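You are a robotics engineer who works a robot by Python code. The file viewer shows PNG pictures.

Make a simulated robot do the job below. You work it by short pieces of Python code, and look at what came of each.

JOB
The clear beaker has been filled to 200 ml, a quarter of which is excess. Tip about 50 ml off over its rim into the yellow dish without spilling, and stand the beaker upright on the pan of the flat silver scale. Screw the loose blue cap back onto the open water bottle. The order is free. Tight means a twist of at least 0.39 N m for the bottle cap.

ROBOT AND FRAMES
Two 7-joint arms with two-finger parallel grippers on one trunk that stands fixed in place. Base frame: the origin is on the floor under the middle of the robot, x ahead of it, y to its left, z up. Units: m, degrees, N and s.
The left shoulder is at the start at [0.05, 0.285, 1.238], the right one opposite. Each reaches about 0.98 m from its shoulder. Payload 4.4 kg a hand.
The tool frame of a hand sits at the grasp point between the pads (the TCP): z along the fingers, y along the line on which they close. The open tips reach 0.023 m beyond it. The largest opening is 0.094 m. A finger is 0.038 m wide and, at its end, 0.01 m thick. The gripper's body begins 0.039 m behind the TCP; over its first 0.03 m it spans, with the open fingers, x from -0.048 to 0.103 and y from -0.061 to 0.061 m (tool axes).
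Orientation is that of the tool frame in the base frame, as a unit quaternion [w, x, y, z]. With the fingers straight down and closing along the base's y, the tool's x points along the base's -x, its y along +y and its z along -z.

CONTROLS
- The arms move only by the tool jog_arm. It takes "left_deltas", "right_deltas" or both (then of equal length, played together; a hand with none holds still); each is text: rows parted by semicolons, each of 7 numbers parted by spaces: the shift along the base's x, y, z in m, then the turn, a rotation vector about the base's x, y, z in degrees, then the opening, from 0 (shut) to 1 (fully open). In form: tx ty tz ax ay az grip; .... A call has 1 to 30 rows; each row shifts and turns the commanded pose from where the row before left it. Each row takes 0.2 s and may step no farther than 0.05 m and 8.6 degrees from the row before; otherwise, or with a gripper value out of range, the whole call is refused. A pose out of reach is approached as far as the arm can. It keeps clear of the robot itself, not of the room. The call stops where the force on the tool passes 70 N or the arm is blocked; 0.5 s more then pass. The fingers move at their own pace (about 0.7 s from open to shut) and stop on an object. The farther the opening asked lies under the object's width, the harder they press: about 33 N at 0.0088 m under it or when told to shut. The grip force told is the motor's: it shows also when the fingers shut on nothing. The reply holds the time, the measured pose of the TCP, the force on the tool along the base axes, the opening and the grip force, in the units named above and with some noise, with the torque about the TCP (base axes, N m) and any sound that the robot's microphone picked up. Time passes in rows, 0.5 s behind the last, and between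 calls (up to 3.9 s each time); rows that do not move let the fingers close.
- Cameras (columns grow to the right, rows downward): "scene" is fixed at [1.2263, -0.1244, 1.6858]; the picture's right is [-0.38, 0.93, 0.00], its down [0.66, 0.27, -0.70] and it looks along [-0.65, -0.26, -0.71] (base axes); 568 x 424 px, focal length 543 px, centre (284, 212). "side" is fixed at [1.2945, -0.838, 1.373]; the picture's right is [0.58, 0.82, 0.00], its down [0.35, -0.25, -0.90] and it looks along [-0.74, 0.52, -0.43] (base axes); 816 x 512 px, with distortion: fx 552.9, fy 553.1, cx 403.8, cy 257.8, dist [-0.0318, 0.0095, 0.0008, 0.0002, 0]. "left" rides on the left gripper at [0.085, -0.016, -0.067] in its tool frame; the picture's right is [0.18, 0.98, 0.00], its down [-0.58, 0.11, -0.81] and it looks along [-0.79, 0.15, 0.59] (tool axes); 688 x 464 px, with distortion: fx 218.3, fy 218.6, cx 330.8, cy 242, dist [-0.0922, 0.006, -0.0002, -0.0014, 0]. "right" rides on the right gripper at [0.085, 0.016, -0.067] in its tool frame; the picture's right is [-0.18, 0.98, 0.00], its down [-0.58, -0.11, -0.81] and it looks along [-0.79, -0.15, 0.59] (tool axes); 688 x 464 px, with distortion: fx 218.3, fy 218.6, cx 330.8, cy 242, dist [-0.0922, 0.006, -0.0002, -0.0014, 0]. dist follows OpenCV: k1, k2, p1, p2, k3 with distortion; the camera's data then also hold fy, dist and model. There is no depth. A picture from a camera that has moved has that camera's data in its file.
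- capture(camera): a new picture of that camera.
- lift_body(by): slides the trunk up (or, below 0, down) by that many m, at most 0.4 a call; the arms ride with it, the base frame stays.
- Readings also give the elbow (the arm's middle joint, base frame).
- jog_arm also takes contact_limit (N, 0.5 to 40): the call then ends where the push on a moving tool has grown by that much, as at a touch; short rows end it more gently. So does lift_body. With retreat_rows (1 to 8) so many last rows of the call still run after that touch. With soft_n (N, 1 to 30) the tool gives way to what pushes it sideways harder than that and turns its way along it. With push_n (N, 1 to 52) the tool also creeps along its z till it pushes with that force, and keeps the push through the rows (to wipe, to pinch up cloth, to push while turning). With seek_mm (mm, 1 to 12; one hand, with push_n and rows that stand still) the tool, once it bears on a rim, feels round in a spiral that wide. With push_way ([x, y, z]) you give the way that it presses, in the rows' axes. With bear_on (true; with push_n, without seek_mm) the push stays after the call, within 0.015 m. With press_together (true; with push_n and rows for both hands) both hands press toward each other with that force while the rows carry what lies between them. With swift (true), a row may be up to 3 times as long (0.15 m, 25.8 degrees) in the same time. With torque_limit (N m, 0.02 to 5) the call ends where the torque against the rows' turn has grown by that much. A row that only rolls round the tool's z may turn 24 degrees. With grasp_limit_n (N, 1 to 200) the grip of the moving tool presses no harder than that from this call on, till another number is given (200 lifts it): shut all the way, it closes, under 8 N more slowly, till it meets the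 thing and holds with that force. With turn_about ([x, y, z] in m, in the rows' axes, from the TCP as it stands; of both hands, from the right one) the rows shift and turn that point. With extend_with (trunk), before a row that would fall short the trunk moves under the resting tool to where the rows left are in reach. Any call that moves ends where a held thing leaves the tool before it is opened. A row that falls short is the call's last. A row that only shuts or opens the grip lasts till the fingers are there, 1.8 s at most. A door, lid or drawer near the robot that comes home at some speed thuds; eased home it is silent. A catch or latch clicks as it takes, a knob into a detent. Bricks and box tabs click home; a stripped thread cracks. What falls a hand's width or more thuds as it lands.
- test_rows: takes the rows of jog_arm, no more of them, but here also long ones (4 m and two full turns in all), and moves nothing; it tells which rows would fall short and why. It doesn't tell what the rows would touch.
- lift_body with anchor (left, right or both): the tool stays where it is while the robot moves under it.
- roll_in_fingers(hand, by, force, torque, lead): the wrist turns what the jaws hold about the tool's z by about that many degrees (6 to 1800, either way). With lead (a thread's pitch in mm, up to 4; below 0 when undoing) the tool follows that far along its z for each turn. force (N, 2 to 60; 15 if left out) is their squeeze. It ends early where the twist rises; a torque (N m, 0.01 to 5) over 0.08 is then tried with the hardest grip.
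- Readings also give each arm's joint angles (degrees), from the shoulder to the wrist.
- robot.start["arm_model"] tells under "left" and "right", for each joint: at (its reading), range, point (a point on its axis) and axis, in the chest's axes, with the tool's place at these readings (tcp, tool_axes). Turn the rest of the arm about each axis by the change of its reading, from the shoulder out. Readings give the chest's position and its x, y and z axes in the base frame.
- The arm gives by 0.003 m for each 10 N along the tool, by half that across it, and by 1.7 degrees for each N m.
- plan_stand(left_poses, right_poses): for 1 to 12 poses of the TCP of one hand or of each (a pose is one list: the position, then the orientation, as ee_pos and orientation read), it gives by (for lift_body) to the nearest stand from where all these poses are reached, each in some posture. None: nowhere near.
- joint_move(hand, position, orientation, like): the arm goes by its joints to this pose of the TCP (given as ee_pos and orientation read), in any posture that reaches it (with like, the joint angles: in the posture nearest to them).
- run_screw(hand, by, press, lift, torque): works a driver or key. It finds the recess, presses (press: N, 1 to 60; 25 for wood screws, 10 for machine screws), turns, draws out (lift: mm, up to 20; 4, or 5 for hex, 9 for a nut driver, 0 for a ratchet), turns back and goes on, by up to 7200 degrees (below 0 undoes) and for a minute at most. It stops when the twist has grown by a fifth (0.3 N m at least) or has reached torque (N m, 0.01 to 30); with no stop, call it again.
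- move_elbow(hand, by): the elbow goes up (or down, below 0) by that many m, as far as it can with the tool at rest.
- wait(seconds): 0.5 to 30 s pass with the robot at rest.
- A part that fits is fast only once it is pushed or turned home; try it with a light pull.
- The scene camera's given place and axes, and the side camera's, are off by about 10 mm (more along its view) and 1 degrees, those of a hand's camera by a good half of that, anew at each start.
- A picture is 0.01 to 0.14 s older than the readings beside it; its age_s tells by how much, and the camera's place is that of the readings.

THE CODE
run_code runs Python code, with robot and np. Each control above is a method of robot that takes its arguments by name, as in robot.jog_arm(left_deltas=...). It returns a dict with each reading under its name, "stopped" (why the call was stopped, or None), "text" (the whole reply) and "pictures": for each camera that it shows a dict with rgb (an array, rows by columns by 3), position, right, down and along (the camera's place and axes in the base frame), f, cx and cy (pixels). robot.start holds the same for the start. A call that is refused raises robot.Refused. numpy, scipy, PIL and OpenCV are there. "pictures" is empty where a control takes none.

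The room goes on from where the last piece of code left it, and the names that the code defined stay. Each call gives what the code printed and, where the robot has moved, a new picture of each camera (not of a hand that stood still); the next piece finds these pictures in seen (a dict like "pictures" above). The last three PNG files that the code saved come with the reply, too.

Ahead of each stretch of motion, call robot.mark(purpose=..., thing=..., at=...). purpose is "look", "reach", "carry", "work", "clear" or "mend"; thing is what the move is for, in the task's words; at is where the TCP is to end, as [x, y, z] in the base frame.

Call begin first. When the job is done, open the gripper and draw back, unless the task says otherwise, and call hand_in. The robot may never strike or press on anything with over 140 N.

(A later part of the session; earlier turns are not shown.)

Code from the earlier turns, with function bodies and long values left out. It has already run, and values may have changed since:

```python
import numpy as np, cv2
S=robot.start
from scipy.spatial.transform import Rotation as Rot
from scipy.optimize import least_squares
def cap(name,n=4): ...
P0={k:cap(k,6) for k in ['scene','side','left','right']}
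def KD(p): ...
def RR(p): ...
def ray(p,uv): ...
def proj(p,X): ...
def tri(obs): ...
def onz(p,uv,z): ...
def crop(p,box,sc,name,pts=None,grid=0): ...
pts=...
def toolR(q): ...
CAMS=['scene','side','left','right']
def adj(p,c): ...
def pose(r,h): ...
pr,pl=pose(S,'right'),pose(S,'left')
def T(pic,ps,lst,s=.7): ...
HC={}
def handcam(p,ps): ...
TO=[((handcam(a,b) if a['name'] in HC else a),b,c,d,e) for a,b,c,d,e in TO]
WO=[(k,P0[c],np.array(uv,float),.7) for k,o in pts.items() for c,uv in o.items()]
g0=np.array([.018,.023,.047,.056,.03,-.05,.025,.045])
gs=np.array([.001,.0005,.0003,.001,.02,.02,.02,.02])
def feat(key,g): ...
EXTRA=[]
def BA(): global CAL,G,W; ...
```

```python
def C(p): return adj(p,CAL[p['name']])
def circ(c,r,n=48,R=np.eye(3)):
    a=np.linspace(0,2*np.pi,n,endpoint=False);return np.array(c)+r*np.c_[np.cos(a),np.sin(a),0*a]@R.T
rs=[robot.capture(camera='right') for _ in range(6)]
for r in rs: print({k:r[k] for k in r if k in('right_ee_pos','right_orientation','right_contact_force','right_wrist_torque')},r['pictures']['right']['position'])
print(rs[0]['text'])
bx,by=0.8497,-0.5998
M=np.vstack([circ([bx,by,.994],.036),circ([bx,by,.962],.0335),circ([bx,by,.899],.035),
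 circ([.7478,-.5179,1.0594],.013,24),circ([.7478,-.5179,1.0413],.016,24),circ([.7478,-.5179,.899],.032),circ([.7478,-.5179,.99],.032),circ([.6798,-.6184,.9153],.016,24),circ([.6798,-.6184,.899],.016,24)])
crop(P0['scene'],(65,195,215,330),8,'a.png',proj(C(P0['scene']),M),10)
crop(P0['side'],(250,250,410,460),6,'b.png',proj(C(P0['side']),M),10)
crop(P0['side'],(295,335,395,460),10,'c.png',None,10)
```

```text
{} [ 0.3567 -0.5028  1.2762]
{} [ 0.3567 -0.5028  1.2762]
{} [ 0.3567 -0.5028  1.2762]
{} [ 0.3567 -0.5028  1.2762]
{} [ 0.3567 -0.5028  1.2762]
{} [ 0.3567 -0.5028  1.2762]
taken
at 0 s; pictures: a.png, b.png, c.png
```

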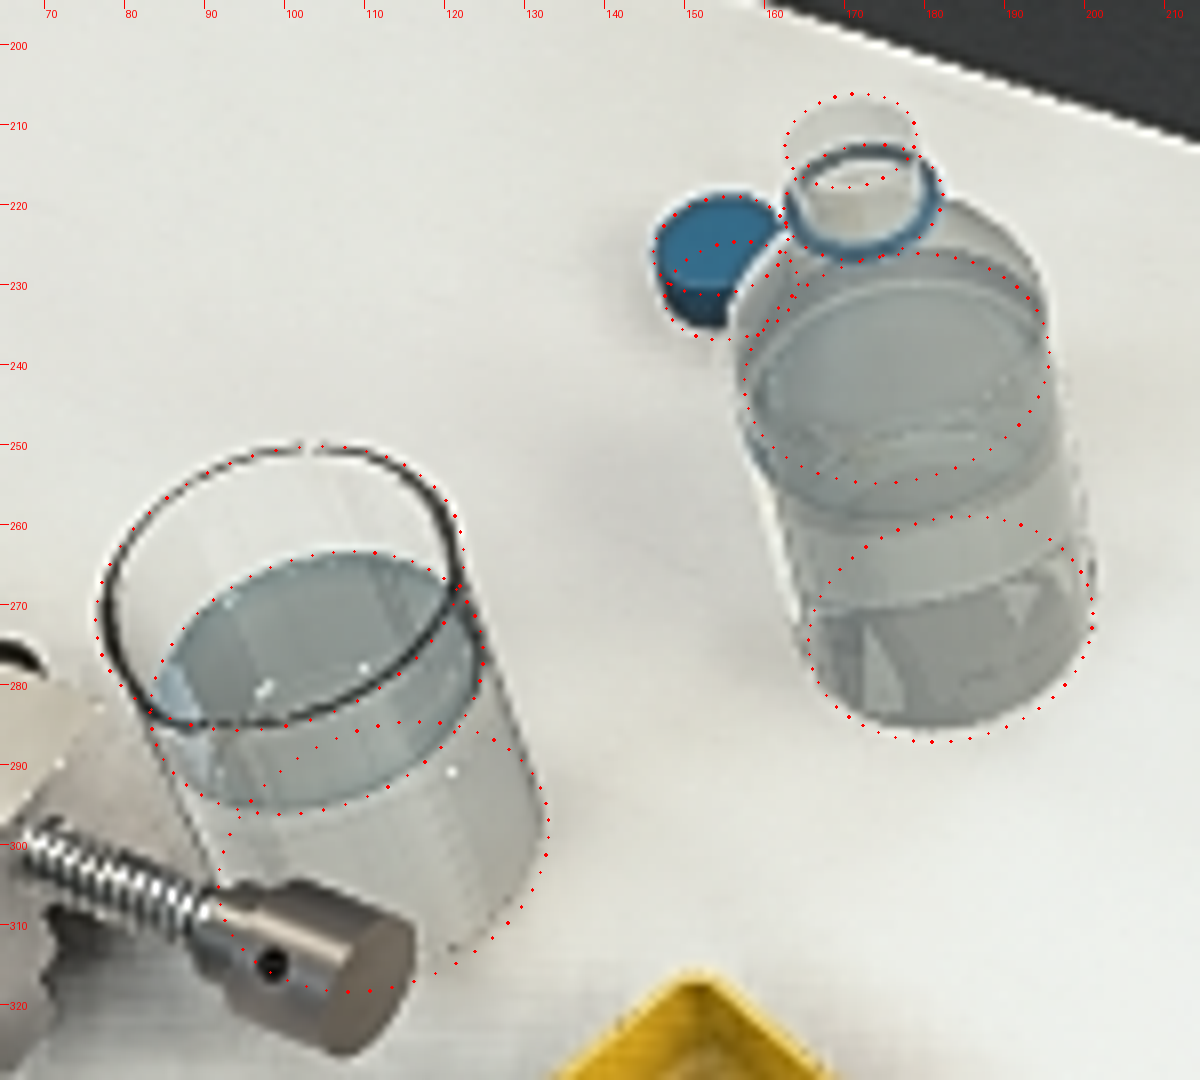

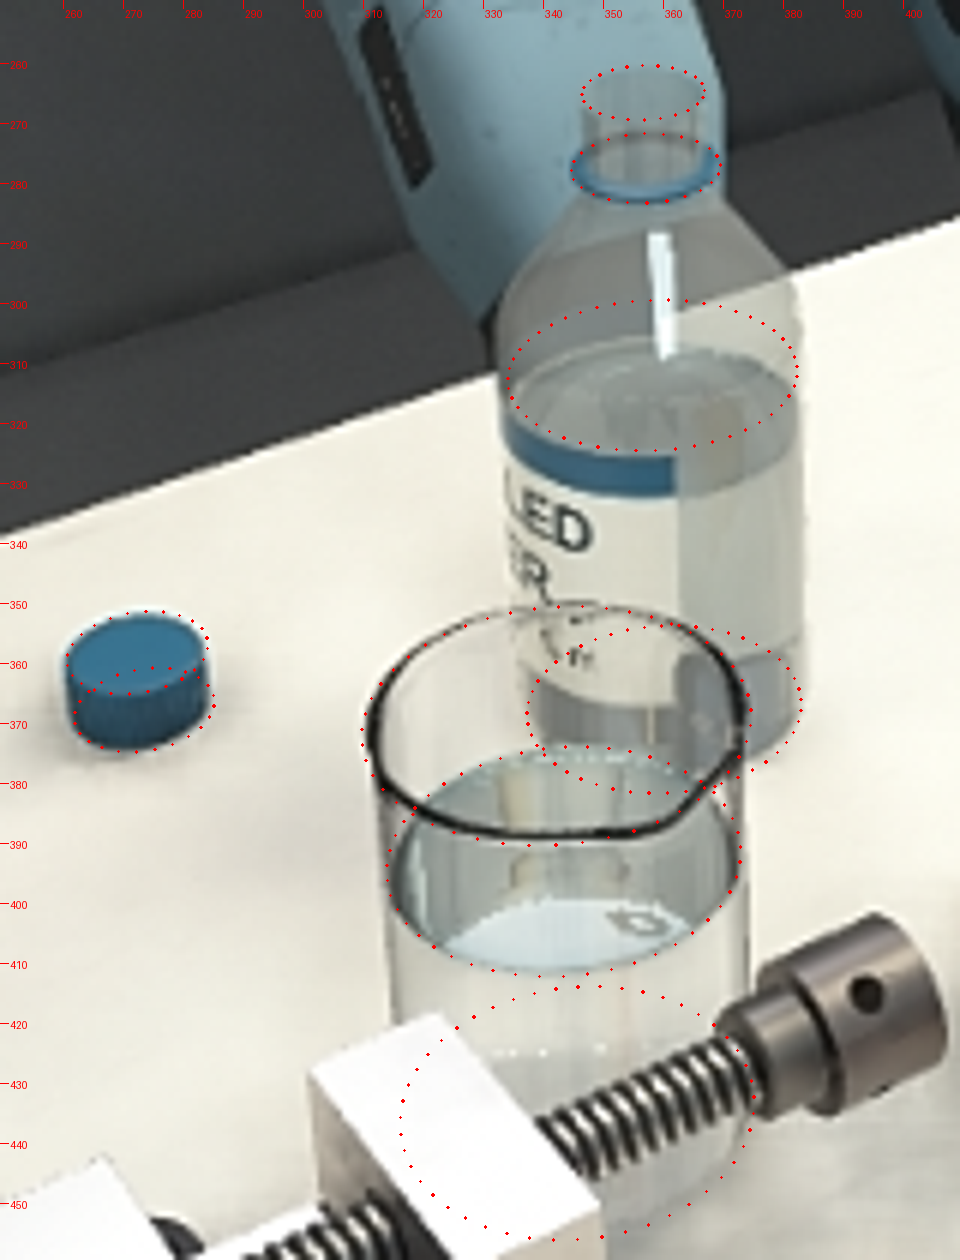

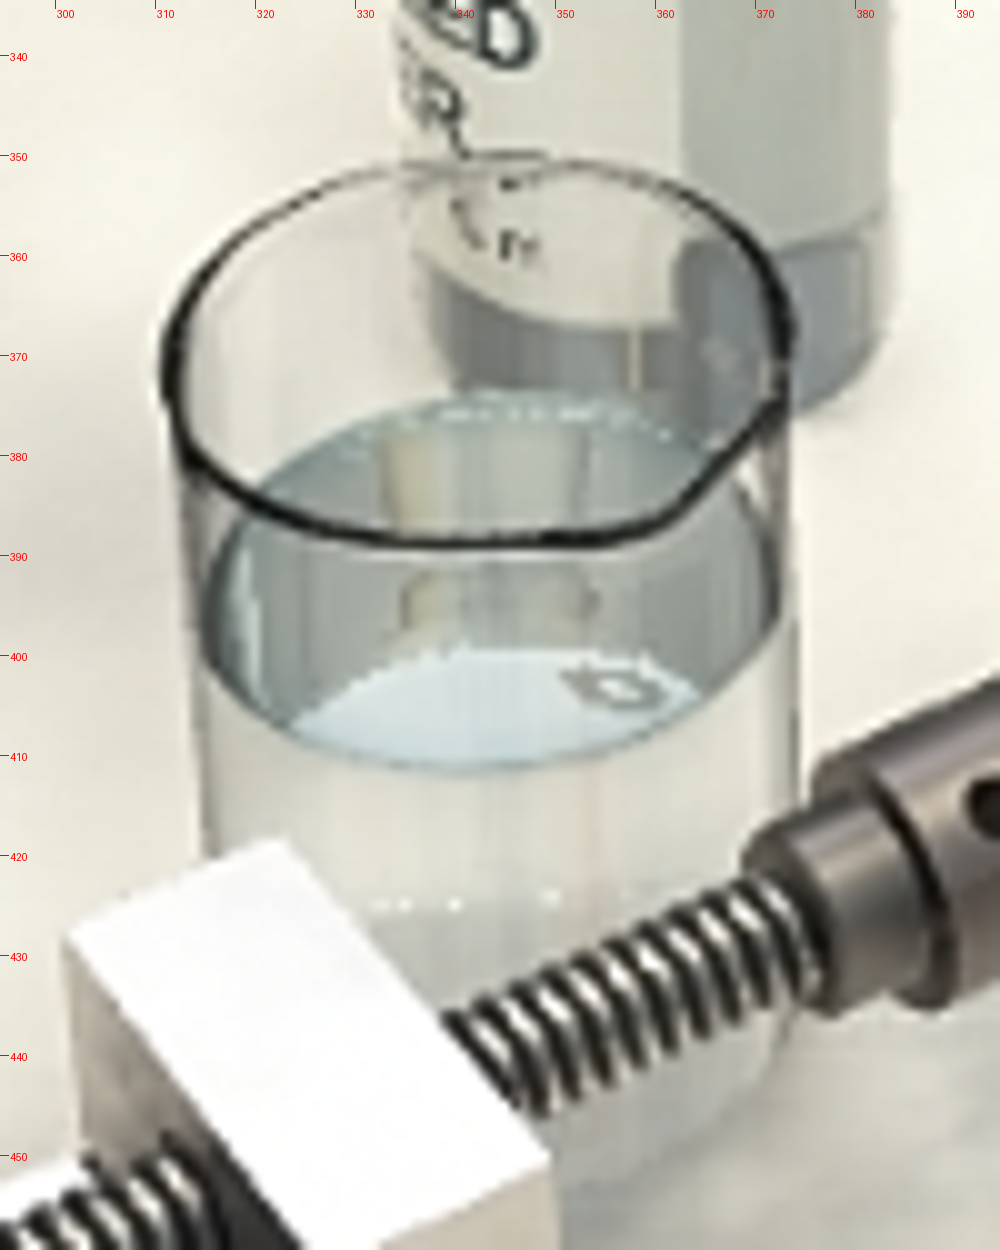

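```python
sc_,sd_=C(P0['scene']),C(P0['side'])
for p,uv in((sd_,(358,387.5)),(sc_,(87,284.5))):
    d=onz(p,uv,.994)-[bx,by,.994];print('spout',d,np.degrees(np.arctan2(d[1],d[0])),np.hypot(*d[:2]))
f5=lambda x,y:(x/5-.5,180+y/5-.5)
f4=lambda x,y:(230+x/4-.5,240+y/4-.5)
for n,a,b in[('blk1',f5(335,497),f4(287,753)),('blk2',f5(390,516),f4(370,715)),('blk3',f5(277,651),f4(480,843)),('blk4',f5(214,626),f4(392,886)),('knob',f5(557,693),f4(685,692))]:
    print(n,*tri([(sc_,a),(sd_,b)]))
for uv in[(297,268),(392,299),(348,416),(245,373)]:print('scale',onz(sc_,uv,.9195))
AM=S['arm_model']
def fk(h,q,chest=None,allp=False):
    m=AM[h];R=np.eye(3);t=np.zeros(3);P=[];A=[]
    for i in range(7):
        a=np.array(m['axis'][i]);a=a/np.linalg.norm(a);p=np.array(m['point'][i])
        P.append(R@p+t);A.append(R@a)
        Ri=Rot.from_rotvec(a*np.radians(q[i]-m['at'][i])).as_matrix()
        t=t+R@(p-Ri@p);R=R@Ri
    c=np.array(S['chest position'] if chest is None else chest)
    X=R@m['tcp']+t+c;Rt=R@np.array(m['tool_axes']).T
    return (X,Rt,np.array(P)+c,np.array(A)) if allp else (X,Rt)
def ik(h,q,X,R,chest=None,it=60):
    q=np.array(q,float);rg=np.array(AM[h]['range'])
    for _ in range(it):
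        x,r,P,A=fk(h,q,chest,True)
        e=np.r_[X-x,.3*Rot.from_matrix(R@r.T).as_rotvec()]
        if np.linalg.norm(e)<1e-5:break
        J=np.vstack([np.cross(A,x-P).T,.3*A.T])
        dq=J.T@np.linalg.solve(J@J.T+1e-4*np.eye(6),e);dq*=min(1,.1/np.abs(dq).max())
        q=np.clip(q+np.degrees(dq),rg[:,0],rg[:,1])
    return q,np.linalg.norm(e)
def quat(R):
    x,y,z,w=Rot.from_matrix(R).as_quat();return [w,x,y,z]
Rz=lambda a:Rot.from_euler('z',a,degrees=True).as_matrix()
Ry=lambda a:Rot.from_euler('y',a,degrees=True).as_matrix()
RD=np.diag([-1.,1,-1])
def down(yaw):return Rz(yaw)@RD
def side(yaw,pitch): return Rz(yaw)@Ry(pitch)@np.array([[0,0,1.],[0,-1,0],[1,0,0]])
def track(h,q,X,R,n=20,chest=None):
    x0,r0=fk(h,q,chest);rv=Rot.from_matrix(R@r0.T).as_rotvec()
    for s in np.linspace(0,1,n+1)[1:]:
        q,e=ik(h,q,x0+s*(np.array(X)-x0),Rot.from_rotvec(rv*s).as_matrix()@r0,chest)
    return q,e
q=S['right_joint angles']
for X,R in[([.68,-.618,.926],down(0)),([.68,-.618,.926],down(90)),([.748,-.518,1.075],down(90)),([.748,-.518,1.075],down(0)),([.748,-.518,1.075],down(-90)),([.748,-.518,1.075],down(-180)),([.85,-.6,.97],side(25,20))]:
    q,e=track('right',q,X,R);print(q.round(0),round(e,4),fk('right',q,None,True)[2][3])
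for X in([.748,-.518,.96],[.72,-.485,.96],[.68,-.42,.96],[.66,-.40,.96],[.64,-.38,.98]):
    print(X,robot.plan_stand(left_poses=[X+quat(side(-49,12))])['text'])
```

```text
spout [ 0.0367 -0.0018  0.    ] -2.794089426015591 0.036763924825919225
spout [0.0355 0.002  0.    ] 3.1803259869848906 0.03557387554442488
blk1 [ 0.8696 -0.6624  0.9563] [array([ 0. , -0.5]), array([0.5, 0.6])]
blk2 [ 0.8706 -0.6386  0.9587] [array([ 0. , -0.1]), array([0.1, 0.1])]
blk3 [ 0.9281 -0.6379  0.9592] [array([-0.,  0.]), array([-0., -0.])]
blk4 [ 0.9281 -0.6627  0.959 ] [array([ 0. , -0.1]), array([0.1, 0.1])]
knob [ 0.9002 -0.5552  0.9461] [array([ 0. , -0.2]), array([0.1, 0.2])]
scale [ 0.6711 -0.3267  0.9195]
scale [ 0.6691 -0.1527  0.9195]
scale [ 0.8922 -0.1584  0.9195]
scale [ 0.8901 -0.3247  0.9195]
[-66. 144.   7.  61. 155. -49. -15.] 0.0516 [ 0.3703 -0.5273  1.359 ]
[ -66.  147.    2.   61.  163.  -48. -109.] 0.048 [ 0.3797 -0.5123  1.363 ]
[-63. 147.  24.  58. 140. -66. -90.] 0.0001 [ 0.3755 -0.506   1.3836]
[-63. 147.  24.  58. 140. -66.   0.] 0.0 [ 0.3755 -0.506   1.3836]
[-63. 147.  24.  58. 140. -66.  90.] 0.0 [ 0.3755 -0.506   1.3837]
[-61. 147.  15.  58. 150. -63. 172.] 0.044 [ 0.3693 -0.5086  1.3929]
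[-46.  99.  40.  96.  88.  12. 169.] 0.4011 [ 0.1174 -0.6966  1.2829]
[0.748, -0.518, 0.96] by: None
[0.72, -0.485, 0.96] by: None
[0.68, -0.42, 0.96] by: None
[0.66, -0.4, 0.96] by: None
[0.64, -0.38, 0.98] by: -0.2
at 0 s; pictures: scene, side
```

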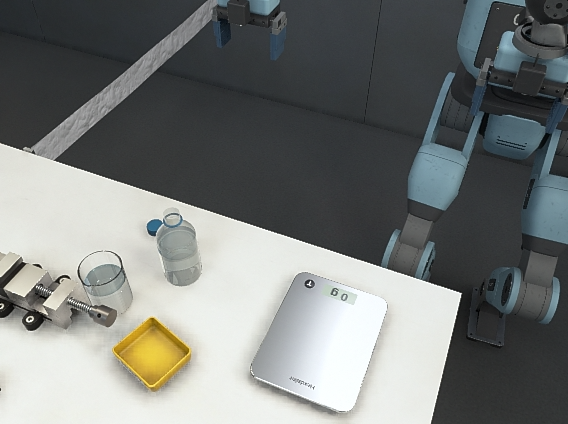

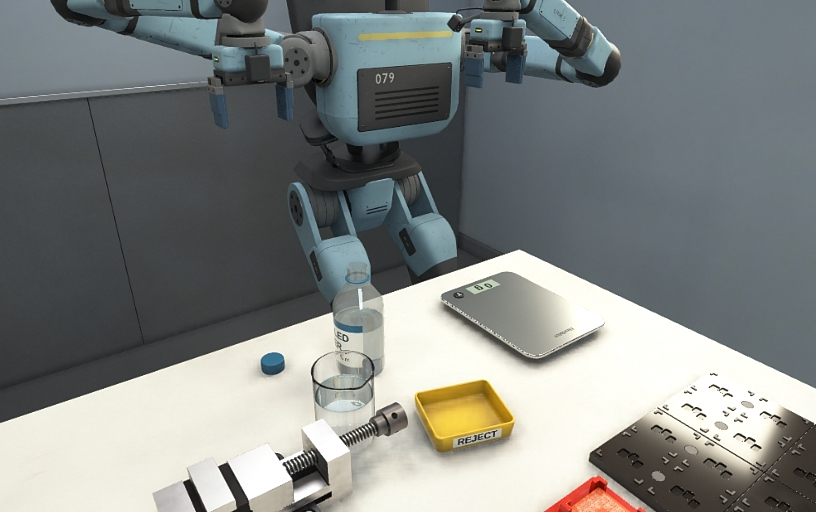

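```python
def rowstr(rows): return '; '.join(' '.join('%.5f'%v for v in r) for r in rows)
def keyrows(p0,keys):
    x,R=p0;rows=[]
    for k in keys:
        rows.append(np.r_[np.array(k[0])-x,np.degrees(Rot.from_matrix(k[1]@R.T).as_rotvec()),k[2] if len(k)>2 else 1]);x,R=np.array(k[0]),k[1]
    return rows
CUR={'right':(np.array([.4392,-.5185,1.2105]),down(0))}
GY,GP=22,8
gX=np.array([bx,by,.985])-Rz(GY)@[.003,0,0];gR=side(GY,GP)
lip0=np.array([bx+.036,by,.994])
def pourpose(lip,phi,th):
    Rb=Rz(phi)@Ry(th);return np.array(lip)+Rb@(gX-lip0),Rb@gR
beak=[(gX-gR[:,2]*.07+[0,0,.01],gR),(gX,gR),(gX+[0,0,.14],gR),pourpose([.905,-.47,1.13],-25,10),pourpose([.905,-.47,.985],-25,42),pourpose([.905,-.47,.965],-25,60),pourpose([.905,-.47,1.0],-25,38),pourpose([.89,-.42,1.1],-20,0),pourpose([.83,-.24,1.08],-10,0),pourpose([.83,-.24,1.015],-10,0)]
capk=[([.68,-.618,1.0],down(100)),([.68,-.618,.926],down(100)),([.68,-.618,1.1],down(130)),([.748,-.518,1.1],down(160)),([.748,-.518,1.075],down(160)),([.748,-.518,1.075],down(10)),([.748,-.518,1.075],down(-140)),([.748,-.518,1.12],down(-140)),([.76,-.62,1.13],side(GY,50))]
r=robot.test_rows(right_deltas=rowstr(keyrows(CUR['right'],capk+beak)));print({k:v for k,v in r.items() if k!='pictures'})
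rng=np.random.default_rng(0)
def sols(X,R,n=60,h='right',chest=None):
    rg=np.array(AM[h]['range']);out=[]
    for _ in range(n):
        q,e=ik(h,rng.uniform(rg[:,0],rg[:,1]),np.array(X),R,chest,it=80)
        if e<1e-3:out.append(np.r_[q.round(0),fk(h,q,chest,True)[2][3].round(2)])
    out.sort(key=lambda a:a[-1]);return np.array(out)
np.set_printoptions(linewidth=150)
for k in(beak[1],beak[5],beak[-1]):print(sols(*k,30))
```

```text
{'stopped': None, 'text': 'right hand would fall short: row 2, 10, 11, 12, 13, 14, 15, 16, 17, 18, 19 (row 2: joint 1, 2 at its end (1 is at the shoulder); short by 0.025 m and 0.0 degrees; another posture of the arm reaches the last pose; with extend_with the robot looks for a place from which the rows are in reach)', 'right hand would fall short': 'row 2, 10, 11, 12, 13, 14, 15, 16, 17, 18, 19 (row 2: joint 1, 2 at its end (1 is at the shoulder); short by 0.025 m and 0.0 degrees; another posture of the arm reaches the last pose; with extend_with the robot looks for a place from which the rows are in reach)'}
[[  48.     28.      8.     40.    -92.     49.    -79.      0.34   -0.48    1.01]
 [  51.     21.     29.     40.   -112.     57.    -81.      0.36   -0.44    1.01]
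 [  50.     22.     25.     40.   -108.     55.    -81.      0.36   -0.45    1.01]
 [  56.     14.     50.     40.     48.    -64.     94.      0.39   -0.4     1.03]
 [  64.     10.     72.     40.   -153.     69.    -94.      0.42   -0.38    1.06]
 [  54.     43.    -40.     40.    -39.     34.    -89.      0.31   -0.56    1.06]
 [  68.      9.     84.     40.   -164.     71.    -98.      0.43   -0.37    1.09]
 [  59.     46.    -60.     40.    164.    -32.     82.      0.32   -0.57    1.09]
 [  72.      9.     95.     40.      6.    -72.     77.      0.44   -0.37    1.11]
 [  69.     48.    -87.     40.   -164.    -32.     67.      0.33   -0.58    1.13]
 [  71.     48.    -92.     40.   -158.    -32.     65.      0.33   -0.58    1.14]
 [  81.     12.    119.     40.    164.     71.   -113.      0.45   -0.39    1.16]
 [  89.     19.    147.     40.    138.     66.   -123.      0.44   -0.43    1.21]]
[[  64.     13.      9.     37.   -164.     78.      1.      0.42   -0.38    1.07]
 [  64.     20.    -12.     37.     36.    -75.   -172.      0.41   -0.42    1.08]
 [  64.     20.    -12.     37.   -144.     75.      8.      0.41   -0.42    1.08]
 [  69.      3.     43.     37.    -16.    -78.    169.      0.44   -0.32    1.1 ]
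 [  69.      3.     44.     37.    164.     78.    -11.      0.44   -0.32    1.1 ]
 [  69.      3.     43.     37.    164.     78.    -11.      0.44   -0.32    1.1 ]
 [  69.      3.     43.     37.    164.     78.    -11.      0.44   -0.32    1.1 ]
 [  66.     25.    -30.     37.   -129.     71.     12.      0.41   -0.45    1.1 ]
 [  70.      2.     49.     37.    159.     77.    -13.      0.45   -0.31    1.11]
 [  70.     29.    -48.     37.   -114.     66.     16.      0.4    -0.48    1.12]
 [  73.     -0.     59.     37.    149.     76.    -16.      0.45   -0.3     1.12]
 [  77.     -2.     73.     37.    -44.    -73.    160.      0.46   -0.29    1.15]
 [  77.     33.    -73.     37.     87.    -59.   -162.      0.41   -0.49    1.16]
 [  78.     33.    -78.     37.     91.    -57.   -162.      0.41   -0.5     1.17]
 [  82.     -3.     88.     37.    -57.    -69.    157.      0.47   -0.28    1.18]
 [  82.     33.    -90.     37.    -79.     54.     17.      0.41   -0.5     1.19]
 [  83.     33.    -91.     37.    -78.     54.     17.      0.41   -0.5     1.19]
 [  98.     26.   -147.     37.    -20.     41.      3.      0.43   -0.46    1.27]
 [  98.      6.    147.     37.   -115.    -50.    155.      0.46   -0.34    1.28]]
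[[  33.    -23.     25.     87.     22.    -43.    128.      0.28   -0.13    0.92]
 [  33.    -23.     25.     87.     22.    -43.    128.      0.28   -0.13    0.92]
 [  43.     32.    -48.     87.     -7.    -30.   -122.      0.31   -0.5     0.98]
 [  57.     39.    -70.     87.    -15.    -33.    -97.      0.34   -0.53    1.06]
 [  64.     40.    -81.     87.    -18.    -34.    -86.      0.35   -0.54    1.1 ]
 [  67.     41.    -84.     87.    -19.    -35.    -83.      0.35   -0.54    1.11]
 [  71.     41.    -90.     87.    -20.    -36.    -78.      0.36   -0.54    1.13]
 [  75.     41.    -97.     87.    -21.    -37.    -72.      0.37   -0.54    1.15]
 [  84.     39.   -110.     87.    158.     40.    119.      0.39   -0.53    1.19]
 [  88.     37.   -117.     87.    -22.    -41.    -56.      0.39   -0.53    1.22]
 [ 101.     29.   -139.     87.    -22.    -46.    -37.      0.42   -0.48    1.29]
 [ 105.     25.   -147.     87.    -21.    -49.    -29.      0.43   -0.45    1.32]]
at 0 s; pictures: scene, side
```

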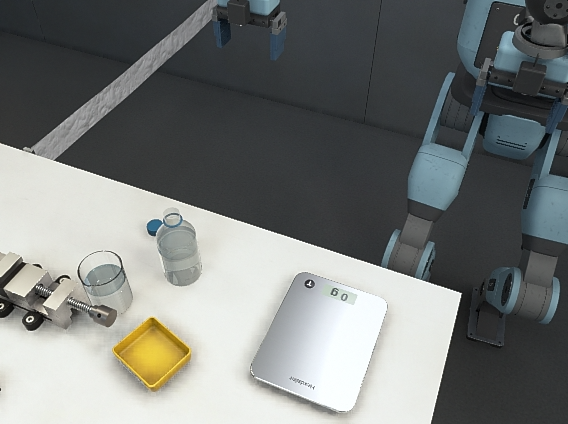

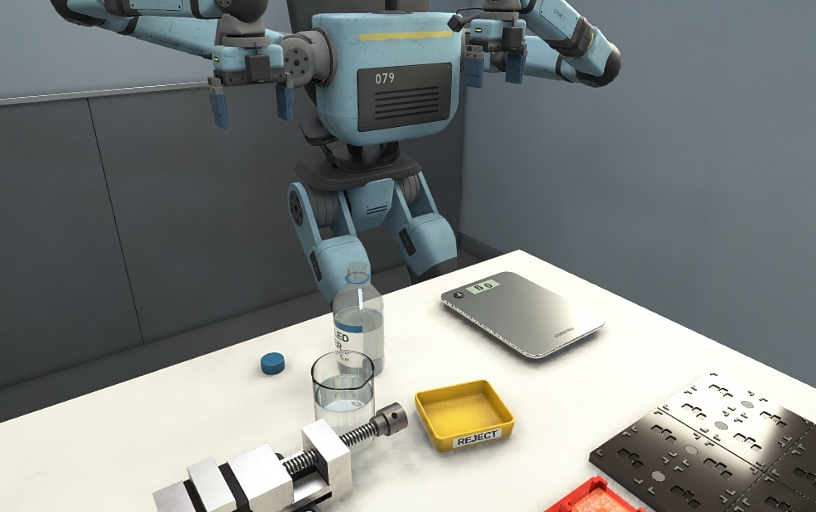

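```python
def boxpts(x,y,z,d=.005):
    g=[np.linspace(a,b,max(2,int((b-a)/d)+1)) for a,b in(x,y,z)]
    P=np.stack(np.meshgrid(*g),-1).reshape(-1,3)
    m=np.zeros(len(P),bool)
    for i,(a,b) in enumerate((x,y,z)):m|=np.isclose(P[:,i],a)|np.isclose(P[:,i],b)
    return P[m]
def handpts(op):
    o=op/2
    L=[boxpts((-.019,.019),(o,o+.011),(-.039,.023)),boxpts((-.019,.019),(-o-.011,-o),(-.039,.023)),boxpts((-.02,.02),(-o-.016,o+.016),(-.055,-.039)),boxpts((-.03,.03),(-.052,.052),(-.09,-.039)),boxpts((-.049,-.03),(-.017,.017),(-.08,-.039)),boxpts((.03,.105),(-.005,.035),(-.095,-.05))]
    L+=[circ([0,0,z],.045,24) for z in np.arange(-.21,-.089,.01)]
    return np.vstack(L)
BOT=np.array([.7478,-.5179])
prof=np.array([[.034,z] for z in np.arange(.9,1.005,.003)]+[[.034-(z-1.005)/.034*.018,z] for z in np.arange(1.005,1.04,.003)]+[[.016,z] for z in np.arange(1.04,1.063,.003)]+[[r,1.062] for r in(0,.005,.01)])
def dbottle(P,B=None):
    B=BOT if B is None else B
    r=np.hypot(*(P[:,:2]-B).T);d=np.hypot(r[:,None]-prof[:,0],P[:,2:3]-prof[:,1]).min(1)
    ins=(P[:,2]<1.062)&(r<np.interp(P[:,2],prof[:-3,1],prof[:-3,0]));return np.where(ins,-d,d).min()
def dbox(P,c,h,yaw=0):
    q=np.abs((P-c)@Rz(yaw))-h;return (np.linalg.norm(np.maximum(q,0),axis=1)+np.minimum(q.max(1),0)).min()
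DC=np.mean([W[k] for k in('dA','dB','dC','dD')],0);e=W['dB']-W['dA']+W['dC']-W['dD'];DY=np.degrees(np.arctan2(e[1],e[0]));print(DC,DY,np.linalg.norm(e)/2,np.linalg.norm(W['dD']-W['dA']))
def dvise(P):return min(dbox(P,[.899,-.74,.93],[.03,.102,.0295]),dbox(P,[.9,-.566,.946],[.014,.012,.015]))
def ddish(P):return dbox(P,[DC[0],DC[1],.913],[.044,.051,.014],DY)
GY,GP=22,15
gR=side(GY,GP);gX=np.array([bx,by,.9855])-gR[:,2]*.007
BK=(np.vstack([circ([bx,by,z],.0355,36) for z in np.linspace(.9,.994,12)])-gX)@gR
def sim(q,keys,held=False,op=.088,n=8):
    H=handpts(op)
    for X,R in keys:
        x0,r0=fk('right',q);rv=Rot.from_matrix(R@r0.T).as_rotvec();m=[];qs=[]
        for s in np.linspace(0,1,n+1)[1:]:
            q,e=track('right',q,x0+s*(X-x0),Rot.from_rotvec(rv*s).as_matrix()@r0,3);qs.append(q)
            x,r,P,A=fk('right',q,None,True);Hp=H@r.T+x;B=BK@r.T+x
            fa=P[3]+np.linspace(0,1,20)[:,None]*(P[5]-P[3])
            m.append([dbottle(Hp),dbottle(fa)-.05,dvise(Hp)]+([dbottle(B),dvise(B),ddish(B),B[:,2].min()-.9] if held else []))
        print(X.round(3),q.round(0),'e%.3f'%e,'minj6 %.0f'%np.abs(np.array(qs)[:,5]).min(),(np.min(m,0)*1000).round(0))
    return q
X1,R1=np.array([.72,-.65,1.15]),side(22,20)
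q1,e=ik('right',[75,62,-85,70,-20,25,-80],X1,R1);print(q1,e,fk('right',q1,None,True)[2][3])
for s in np.linspace(0,1,6):print(fk('right',np.array(S['right_joint angles'])*(1-s)+q1*s)[0])
qg=sim(q1,[(gX-gR[:,2]*.06+[0,0,.025],gR),(gX,gR)])
for phi in(-15,-25):
    print(phi);L=np.array([.903,-.470])
    sim(qg,[(gX+[-.003,0,.13],gR),pourpose([*L,1.11],phi,12),pourpose([*L,1.02],phi,32),pourpose([*L,.982],phi,42),pourpose([*L,.962],phi,58),pourpose([*L,1.0],phi,38),pourpose([.89,-.43,1.11],-5,5),pourpose([.83,-.23,1.1],25,0),pourpose([.83,-.23,1.015],25,0)],True,.07)
```

```text
[ 0.9151 -0.4744  0.926 ] -17.45825064467079 0.07812909751750602 0.09269415495822363
[ 92.3659  74.535  -97.8323  74.1974 -34.0083  26.4205 -58.8634] 3.4607522907103234e-06 [ 0.1805 -0.6836  1.2406]
[ 0.4391 -0.5181  1.2102]
[ 0.5185 -0.6514  1.2027]
[ 0.5768 -0.7416  1.2049]
[ 0.6356 -0.7526  1.2052]
[ 0.6911 -0.6989  1.189 ]
[ 0.72 -0.65  1.15]
[ 0.79  -0.624  1.028] [ 68.  61. -79.  58. -13.  24. -88.] e0.000 minj6 23 [ 25. 123.  61.]
[ 0.843 -0.602  0.987] [ 67.  49. -77.  43. -12.  29. -92.] e0.000 minj6 25 [20. 70.  4.]
-15
[ 0.84  -0.602  1.117] [ 83.  56. -90.  53. -20.  26. -74.] e0.000 minj6 26 [28. 74. 20. 59.  7. 53. 16.]
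[ 0.861 -0.461  1.112] [ 115.   38. -147.   69.  -12.   -3.  -34.] e0.010 minj6 1 [ 33.  68. 124.  40.  64.  92. 119.]
[ 0.864 -0.462  1.037] [ 106.   35. -144.   58.  -30.   18.  -10.] e0.000 minj6 1 [18. 38. 67. 36. 76. 23. 41.]
[ 0.868 -0.463  1.005] [ 101.   32. -142.   48.  -27.   31.  -11.] e0.000 minj6 20 [13. 25. 54. 32. 66. 14. 12.]
[ 0.875 -0.465  0.994] [  92.   25. -139.   25.  -21.   57.  -11.] e0.000 minj6 34 [16. 27. 48. 28. 59. 14. 12.]
[ 0.866 -0.463  1.021] [ 104.   34. -143.   53.  -28.   26.  -11.] e0.000 minj6 26 [17. 33. 49. 29. 61. 16. 14.]
[ 0.847 -0.429  1.107] [ 105.   47. -128.   73.  -41.   -3.  -27.] e0.000 minj6 0 [17. 36. 68. 36. 79. 25. 36.]
[ 0.793 -0.25   1.093] [ 78.  46. -85.  81. -47.  16. -53.] e0.000 minj6 1 [ 48.  63. 162.  79. 134.  89. 106.]
[ 0.793 -0.25   1.008] [ 65.  43. -76.  77. -45.  16. -64.] e0.000 minj6 16 [ 86.  89. 236. 208. 286. 155.  21.]
-25
[ 0.84  -0.602  1.117] [ 83.  56. -90.  53. -20.  26. -74.] e0.000 minj6 26 [28. 74. 20. 59.  7. 53. 16.]
[ 0.863 -0.454  1.112] [ 115.   36. -147.   71.   29.  -14.  -70.] e0.000 minj6 2 [ 32.  66. 125.  41.  64.  91. 118.]
[ 0.866 -0.456  1.037] [ 104.   37. -135.   60.  105.  -20. -145.] e0.000 minj6 11 [16. 45. 73. 47. 83. 23. 41.]
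[ 0.869 -0.457  1.005] [  96.   36. -125.   52.  117.  -32. -159.] e0.000 minj6 22 [16. 29. 57. 45. 70. 14. 12.]
[ 0.876 -0.46   0.994] [  90.   29. -116.   32.  129.  -54. -171.] e0.000 minj6 35 [22. 31. 50. 42. 63. 14. 12.]
[ 0.868 -0.456  1.021] [  99.   37. -128.   56.  113.  -28. -155.] e0.000 minj6 28 [18. 38. 51. 43. 64. 15. 14.]
[ 0.847 -0.429  1.107] [ 114.   40. -147.   73.  107.   11. -163.] e0.000 minj6 4 [16. 41. 73. 47. 84. 25. 36.]
[ 0.793 -0.25   1.093] [ 113.   33. -146.   81.   78.   27. -144.] e0.000 minj6 12 [ 48.  64. 162.  79. 134.  89. 106.]
[ 0.793 -0.25   1.008] [ 103.   32. -144.   77.   80.   30. -152.] e0.000 minj6 28 [ 86.  89. 236. 208. 286. 155.  21.]
at 0 s; pictures: none, as the robot has not moved
```

```python
def ikelbow(X,R,q,ez):
    q,e=ik('right',q,X,R)
    for _ in range(80):
        x,r,P,A=fk('right',q,None,True);J=np.vstack([np.cross(A,x-P).T,A.T]);n=np.linalg.svd(J)[2][-1]
        dz=(np.cross(A[:3],P[3]-P[:3])[:,2]*n[:3]).sum();d=ez-P[3,2]
        if abs(d)<.002:break
        q,e=ik('right',q+np.degrees(n*np.clip(d/dz,-.05,.05)),X,R)
    return q
CH0=np.array(S['chest position'])
for dz,ez,GP in[(0,1.04,18),(0,1.10,18),(-.1,1.05,15)]:
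    S['chest position']=CH0+[0,0,dz]
    gR=side(GY,GP);gX=np.array([bx,by,.986])-gR[:,2]*.007
    BK=(np.vstack([circ([bx,by,z],.0355,36) for z in np.linspace(.9,.994,12)])-gX)@gR
    q1=ikelbow(X1,R1,[75,62,-85,70,-20,25,-80],ez);print('==',dz,ez,GP,q1.round(0))
    qg=sim(q1,[(gX-gR[:,2]*.06+[0,0,.025],gR),(gX,gR)])
    phi=-20
    sim(qg,[(gX+[-.003,0,.12],gR),pourpose([*L,1.10],phi,15),pourpose([*L,1.02],phi,32),pourpose([*L,.982],phi,42),pourpose([*L,.962],phi,58),pourpose([*L,1.0],phi,38),pourpose([.89,-.43,1.09],-5,12),pourpose([.83,-.23,1.07],25,0),pourpose([.83,-.23,1.015],25,0)],True,.07)
S['chest position']=CH0
```

```text
== 0 1.04 18 [ 38.  51.  -1.  74. -96.  58. -38.]
[ 0.791 -0.624  1.032] [ 41.  40.  -3.  59. -95.  50. -54.] e0.000 minj6 50 [ 26. 125.  64.]
[ 0.844 -0.602  0.988] [ 49.  33.  -5.  43. -95.  48. -65.] e0.000 minj6 48 [20. 70.  3.]
[ 0.841 -0.602  1.108] [  54.   38.   -9.   52. -101.   52.  -49.] e0.000 minj6 48 [28. 75. 18. 59.  7. 53. 15.]
[ 0.862 -0.458  1.105] [  54.   31.  -21.   68. -142.   56.    8.] e0.000 minj6 49 [ 30.  68. 116.  35.  55.  82. 109.]
[ 0.866 -0.459  1.037] [  57.   29.  -22.   57. -136.   65.    6.] e0.000 minj6 57 [22. 39. 70. 41. 80. 23. 41.]
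[ 0.869 -0.46   1.006] [  60.   26.  -23.   48. -134.   70.    4.] e0.000 minj6 66 [22. 21. 55. 38. 68. 14. 12.]
[ 0.876 -0.463  0.995] [  73.   20.  -24.   22. -132.   78.   -1.] e0.000 minj6 72 [24. 22. 49. 35. 61. 14. 12.]
[ 0.868 -0.46   1.021] [  59.   27.  -23.   52. -135.   69.    5.] e0.000 minj6 69 [24. 29. 50. 35. 62. 16. 14.]
[ 0.847 -0.429  1.093] [  51.   31.  -19.   70. -127.   55.  -11.] e0.000 minj6 55 [22. 36. 70. 41. 81. 25. 34.]
[ 0.793 -0.25   1.064] [  43.   24.  -20.   80. -106.   52.  -38.] e0.000 minj6 52 [ 45.  65. 149.  72. 131.  72.  76.]
[ 0.793 -0.25   1.009] [  39.   23.  -20.   77. -104.   49.  -44.] e0.000 minj6 49 [ 92.  93. 237. 208. 286. 155.  21.]
== 0 1.1 18 [ 42.  63. -20.  74. -80.  45. -38.]
[ 0.791 -0.624  1.032] [ 43.  48. -21.  59. -79.  41. -55.] e0.000 minj6 41 [ 26. 125.  64.]
[ 0.844 -0.602  0.988] [ 51.  39. -22.  43. -79.  42. -66.] e0.000 minj6 41 [20. 70.  3.]
[ 0.841 -0.602  1.108] [ 57.  45. -27.  52. -85.  44. -49.] e0.000 minj6 42 [28. 75. 18. 59.  7. 53. 15.]
[ 0.862 -0.458  1.105] [  61.   41.  -43.   68. -132.   48.   19.] e0.000 minj6 39 [ 30.  70. 116.  35.  55.  82. 109.]
[ 0.866 -0.459  1.037] [  63.   37.  -44.   57. -122.   58.   13.] e0.000 minj6 49 [22. 43. 70. 41. 80. 23. 41.]
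[ 0.869 -0.46   1.006] [  65.   33.  -44.   48. -118.   64.   10.] e0.000 minj6 58 [22. 25. 55. 38. 68. 14. 12.]
[ 0.876 -0.463  0.995] [  75.   23.  -44.   22. -113.   75.    1.] e0.000 minj6 65 [24. 26. 49. 35. 61. 14. 12.]
[ 0.868 -0.46   1.021] [  64.   35.  -44.   52. -119.   61.   11.] e0.000 minj6 61 [24. 32. 50. 35. 62. 16. 14.]
[ 0.847 -0.429  1.093] [  58.   41.  -40.   70. -116.   45.   -2.] e0.000 minj6 45 [22. 39. 70. 41. 81. 25. 34.]
[ 0.793 -0.25   1.064] [ 50.  35. -39.  80. -94.  40. -35.] e0.000 minj6 39 [ 45.  66. 149.  72. 131.  72.  76.]
[ 0.793 -0.25   1.009] [ 46.  33. -38.  77. -91.  37. -42.] e0.000 minj6 37 [ 92.  93. 237. 208. 286. 155.  21.]
== -0.1 1.05 15 [ 56.  65. -29.  74. -81.  51. -31.]
[ 0.79  -0.624  1.028] [ 50.  54. -27.  63. -77.  41. -47.] e0.000 minj6 41 [ 25. 123.  62.]
[ 0.843 -0.602  0.988] [ 55.  45. -28.  51. -78.  40. -55.] e0.000 minj6 40 [20. 70.  4.]
[ 0.84  -0.602  1.108] [ 65.  48. -32.  54. -84.  45. -43.] e0.000 minj6 41 [28. 74. 19. 59.  7. 53. 15.]
[ 0.862 -0.458  1.105] [  72.   43.  -49.   69. -128.   51.   21.] e0.000 minj6 41 [ 27.  63. 116.  35.  55.  82. 109.]
[ 0.865 -0.459  1.037] [  72.   40.  -50.   61. -118.   60.   18.] e0.000 minj6 52 [17. 34. 70. 41. 80. 23. 41.]
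[ 0.869 -0.46   1.006] [  73.   37.  -50.   53. -114.   67.   15.] e0.000 minj6 61 [17. 15. 55. 38. 68. 14. 12.]
[ 0.876 -0.463  0.995] [  80.   29.  -50.   32. -109.   79.    8.] e0.000 minj6 68 [20. 15. 49. 35. 61. 14. 12.]
[ 0.867 -0.46   1.021] [  72.   38.  -50.   56. -115.   64.   16.] e0.000 minj6 64 [21. 18. 50. 35. 62. 16. 14.]
[ 0.847 -0.429  1.093] [  67.   44.  -45.   72. -113.   47.    2.] e0.000 minj6 47 [18. 30. 70. 41. 81. 25. 34.]
[ 0.793 -0.25   1.064] [ 58.  38. -42.  83. -92.  40. -27.] e0.000 minj6 40 [ 40.  59. 149.  72. 131.  72.  76.]
[ 0.793 -0.25   1.009] [ 54.  37. -42.  81. -90.  37. -32.] e0.000 minj6 37 [ 86.  88. 236. 208. 286. 155.  21.]
at 0 s; pictures: none, as the robot has not moved
```

```python
GP=15;gR=side(GY,GP);gX=np.array([bx,by,.986])-gR[:,2]*.007
q1=ikelbow(X1,R1,[75,62,-85,70,-20,25,-80],1.12);print(q1)
for s in np.linspace(0,1,7):print(fk('right',np.array(S['right_joint angles'])*(1-s)+q1*s)[0])
robot.mark(purpose='reach',thing='clear beaker',at=list(map(float,gX)))
r=robot.joint_move(hand='right',position=list(map(float,X1)),orientation=list(map(float,quat(R1))),like=list(map(float,q1)))
print(r['text']);CUR['right']=(X1,R1);LAST=r
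```

```text
[ 44.4606  65.4869 -27.2853  74.1878 -74.8218  41.9689 -39.3273]
[ 0.4391 -0.5181  1.2102]
[ 0.5351 -0.6215  1.2349]
[ 0.5918 -0.7036  1.2852]
[ 0.6223 -0.7347  1.3203]
[ 0.6513 -0.7163  1.3098]
[ 0.6876 -0.6765  1.2461]
[ 0.72 -0.65  1.15]
t: 4.4
left_ee_pos: [0.5072, -0.0642, 1.2409]
left_orientation: [0.0, -0.001, 1.0, 0.0]
left_contact_force: [-0.3, -0.1, 0.3]
left_wrist_torque: [-0.03, -0.01, -0.04]
left_opening: 0.094
left_finger_force: 0.2
left_joint angles: [88.2, 4.0, -64.7, 92.0, 89.0, -115.2, 87.4]
left_elbow: [0.4687, 0.293, 1.2327]
right_ee_pos: [0.7197, -0.6506, 1.1491]
right_orientation: [-0.11, 0.804, 0.158, 0.563]
right_contact_force: [-0.1, 0.3, -0.3]
right_wrist_torque: [0.04, 0.01, -0.01]
right_opening: 0.0942
right_finger_force: 0.1
right_joint angles: [48.8, 68.4, -35.8, 74.3, -69.0, 38.7, -41.1]
right_elbow: [0.1843, -0.6707, 1.1405]
trunk travel left (down, up): [-0.317, 0.246]
chest position: [-0.0005, 0.0009, 1.2378]
chest axes: [[1.0, 0.0, -0.0001], [0.0, 1.0, 0.0], [0.0001, 0.0, 1.0]]
at 4 s; pictures: scene, right, side
```

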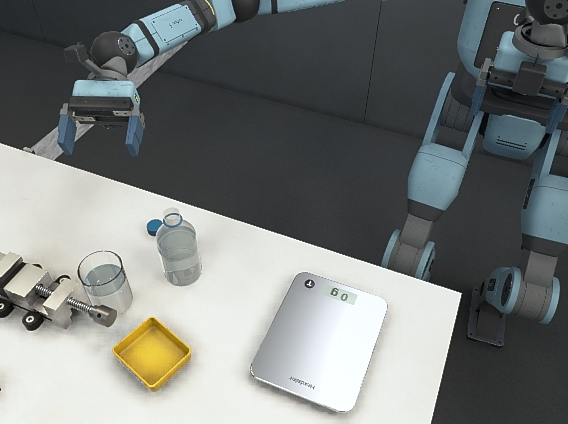

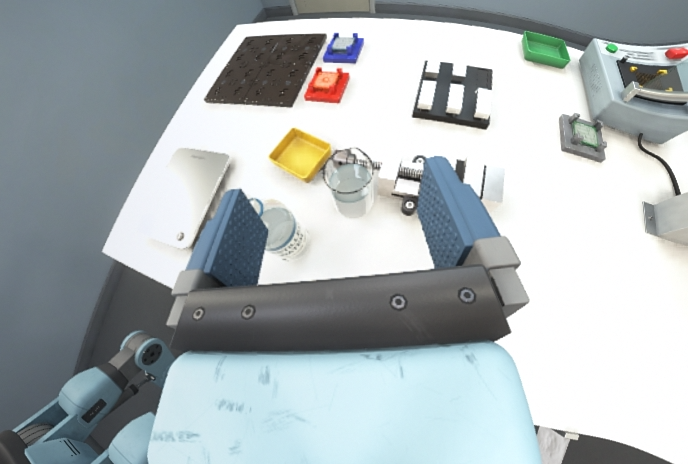

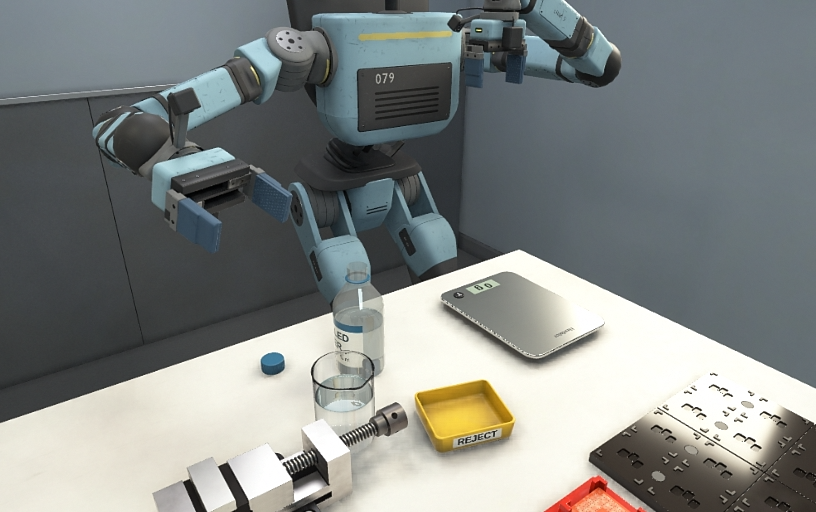

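```python
def snap(n=4,cams=('scene','side','right')):
    P={k:cap(k,n) for k in cams}
    for k in P:P[k]['name']=k
    return P
P1=snap();ps1=pose(LAST,'right')
print(P1['right']['position'],handcam(P1['right'],ps1)['position'],handcam(P1['right'],CUR['right'])['position'],np.degrees(Rot.from_matrix(RR(P1['right'])@RR(handcam(P1['right'],ps1)).T).as_rotvec()),np.degrees(Rot.from_matrix(ps1[1]@R1.T).as_rotvec()))
P1['right']=handcam(P1['right'],ps1)
def tips(ps,op=.094):return np.array([ps[0]+ps[1]@[sx*.0181,sy*(op/2+d),.023] for sx in(-1,1) for sy in(-1,1) for d in(0,.01)])
VB=np.array([[.8706,-.6625,.959],[.8706,-.6383,.959],[.928,-.6383,.959],[.928,-.6625,.959]])
M2=np.vstack([M,tips(ps1),VB,[W[k] for k in('dA','dB','dC','dD','tare','corner')]])
crop(P1['right'],(160,110,440,270),5,'a.png',proj(C(P1['right']),M2),20)
crop(P1['scene'],(45,90,165,170),8,'b.png',proj(C(P1['scene']),M2),10)
crop(P1['side'],(150,150,310,260),7,'c.png',proj(C(P1['side']),M2),10)
```

```text
[ 0.6944 -0.6788  1.2519] [ 0.6943 -0.6781  1.2519] [ 0.6946 -0.6775  1.2528] [-0.1898 -0.021  -0.1435] [-0.0577 -0.0144  0.1947]
at 4 s; pictures: a.png, b.png, c.png
```

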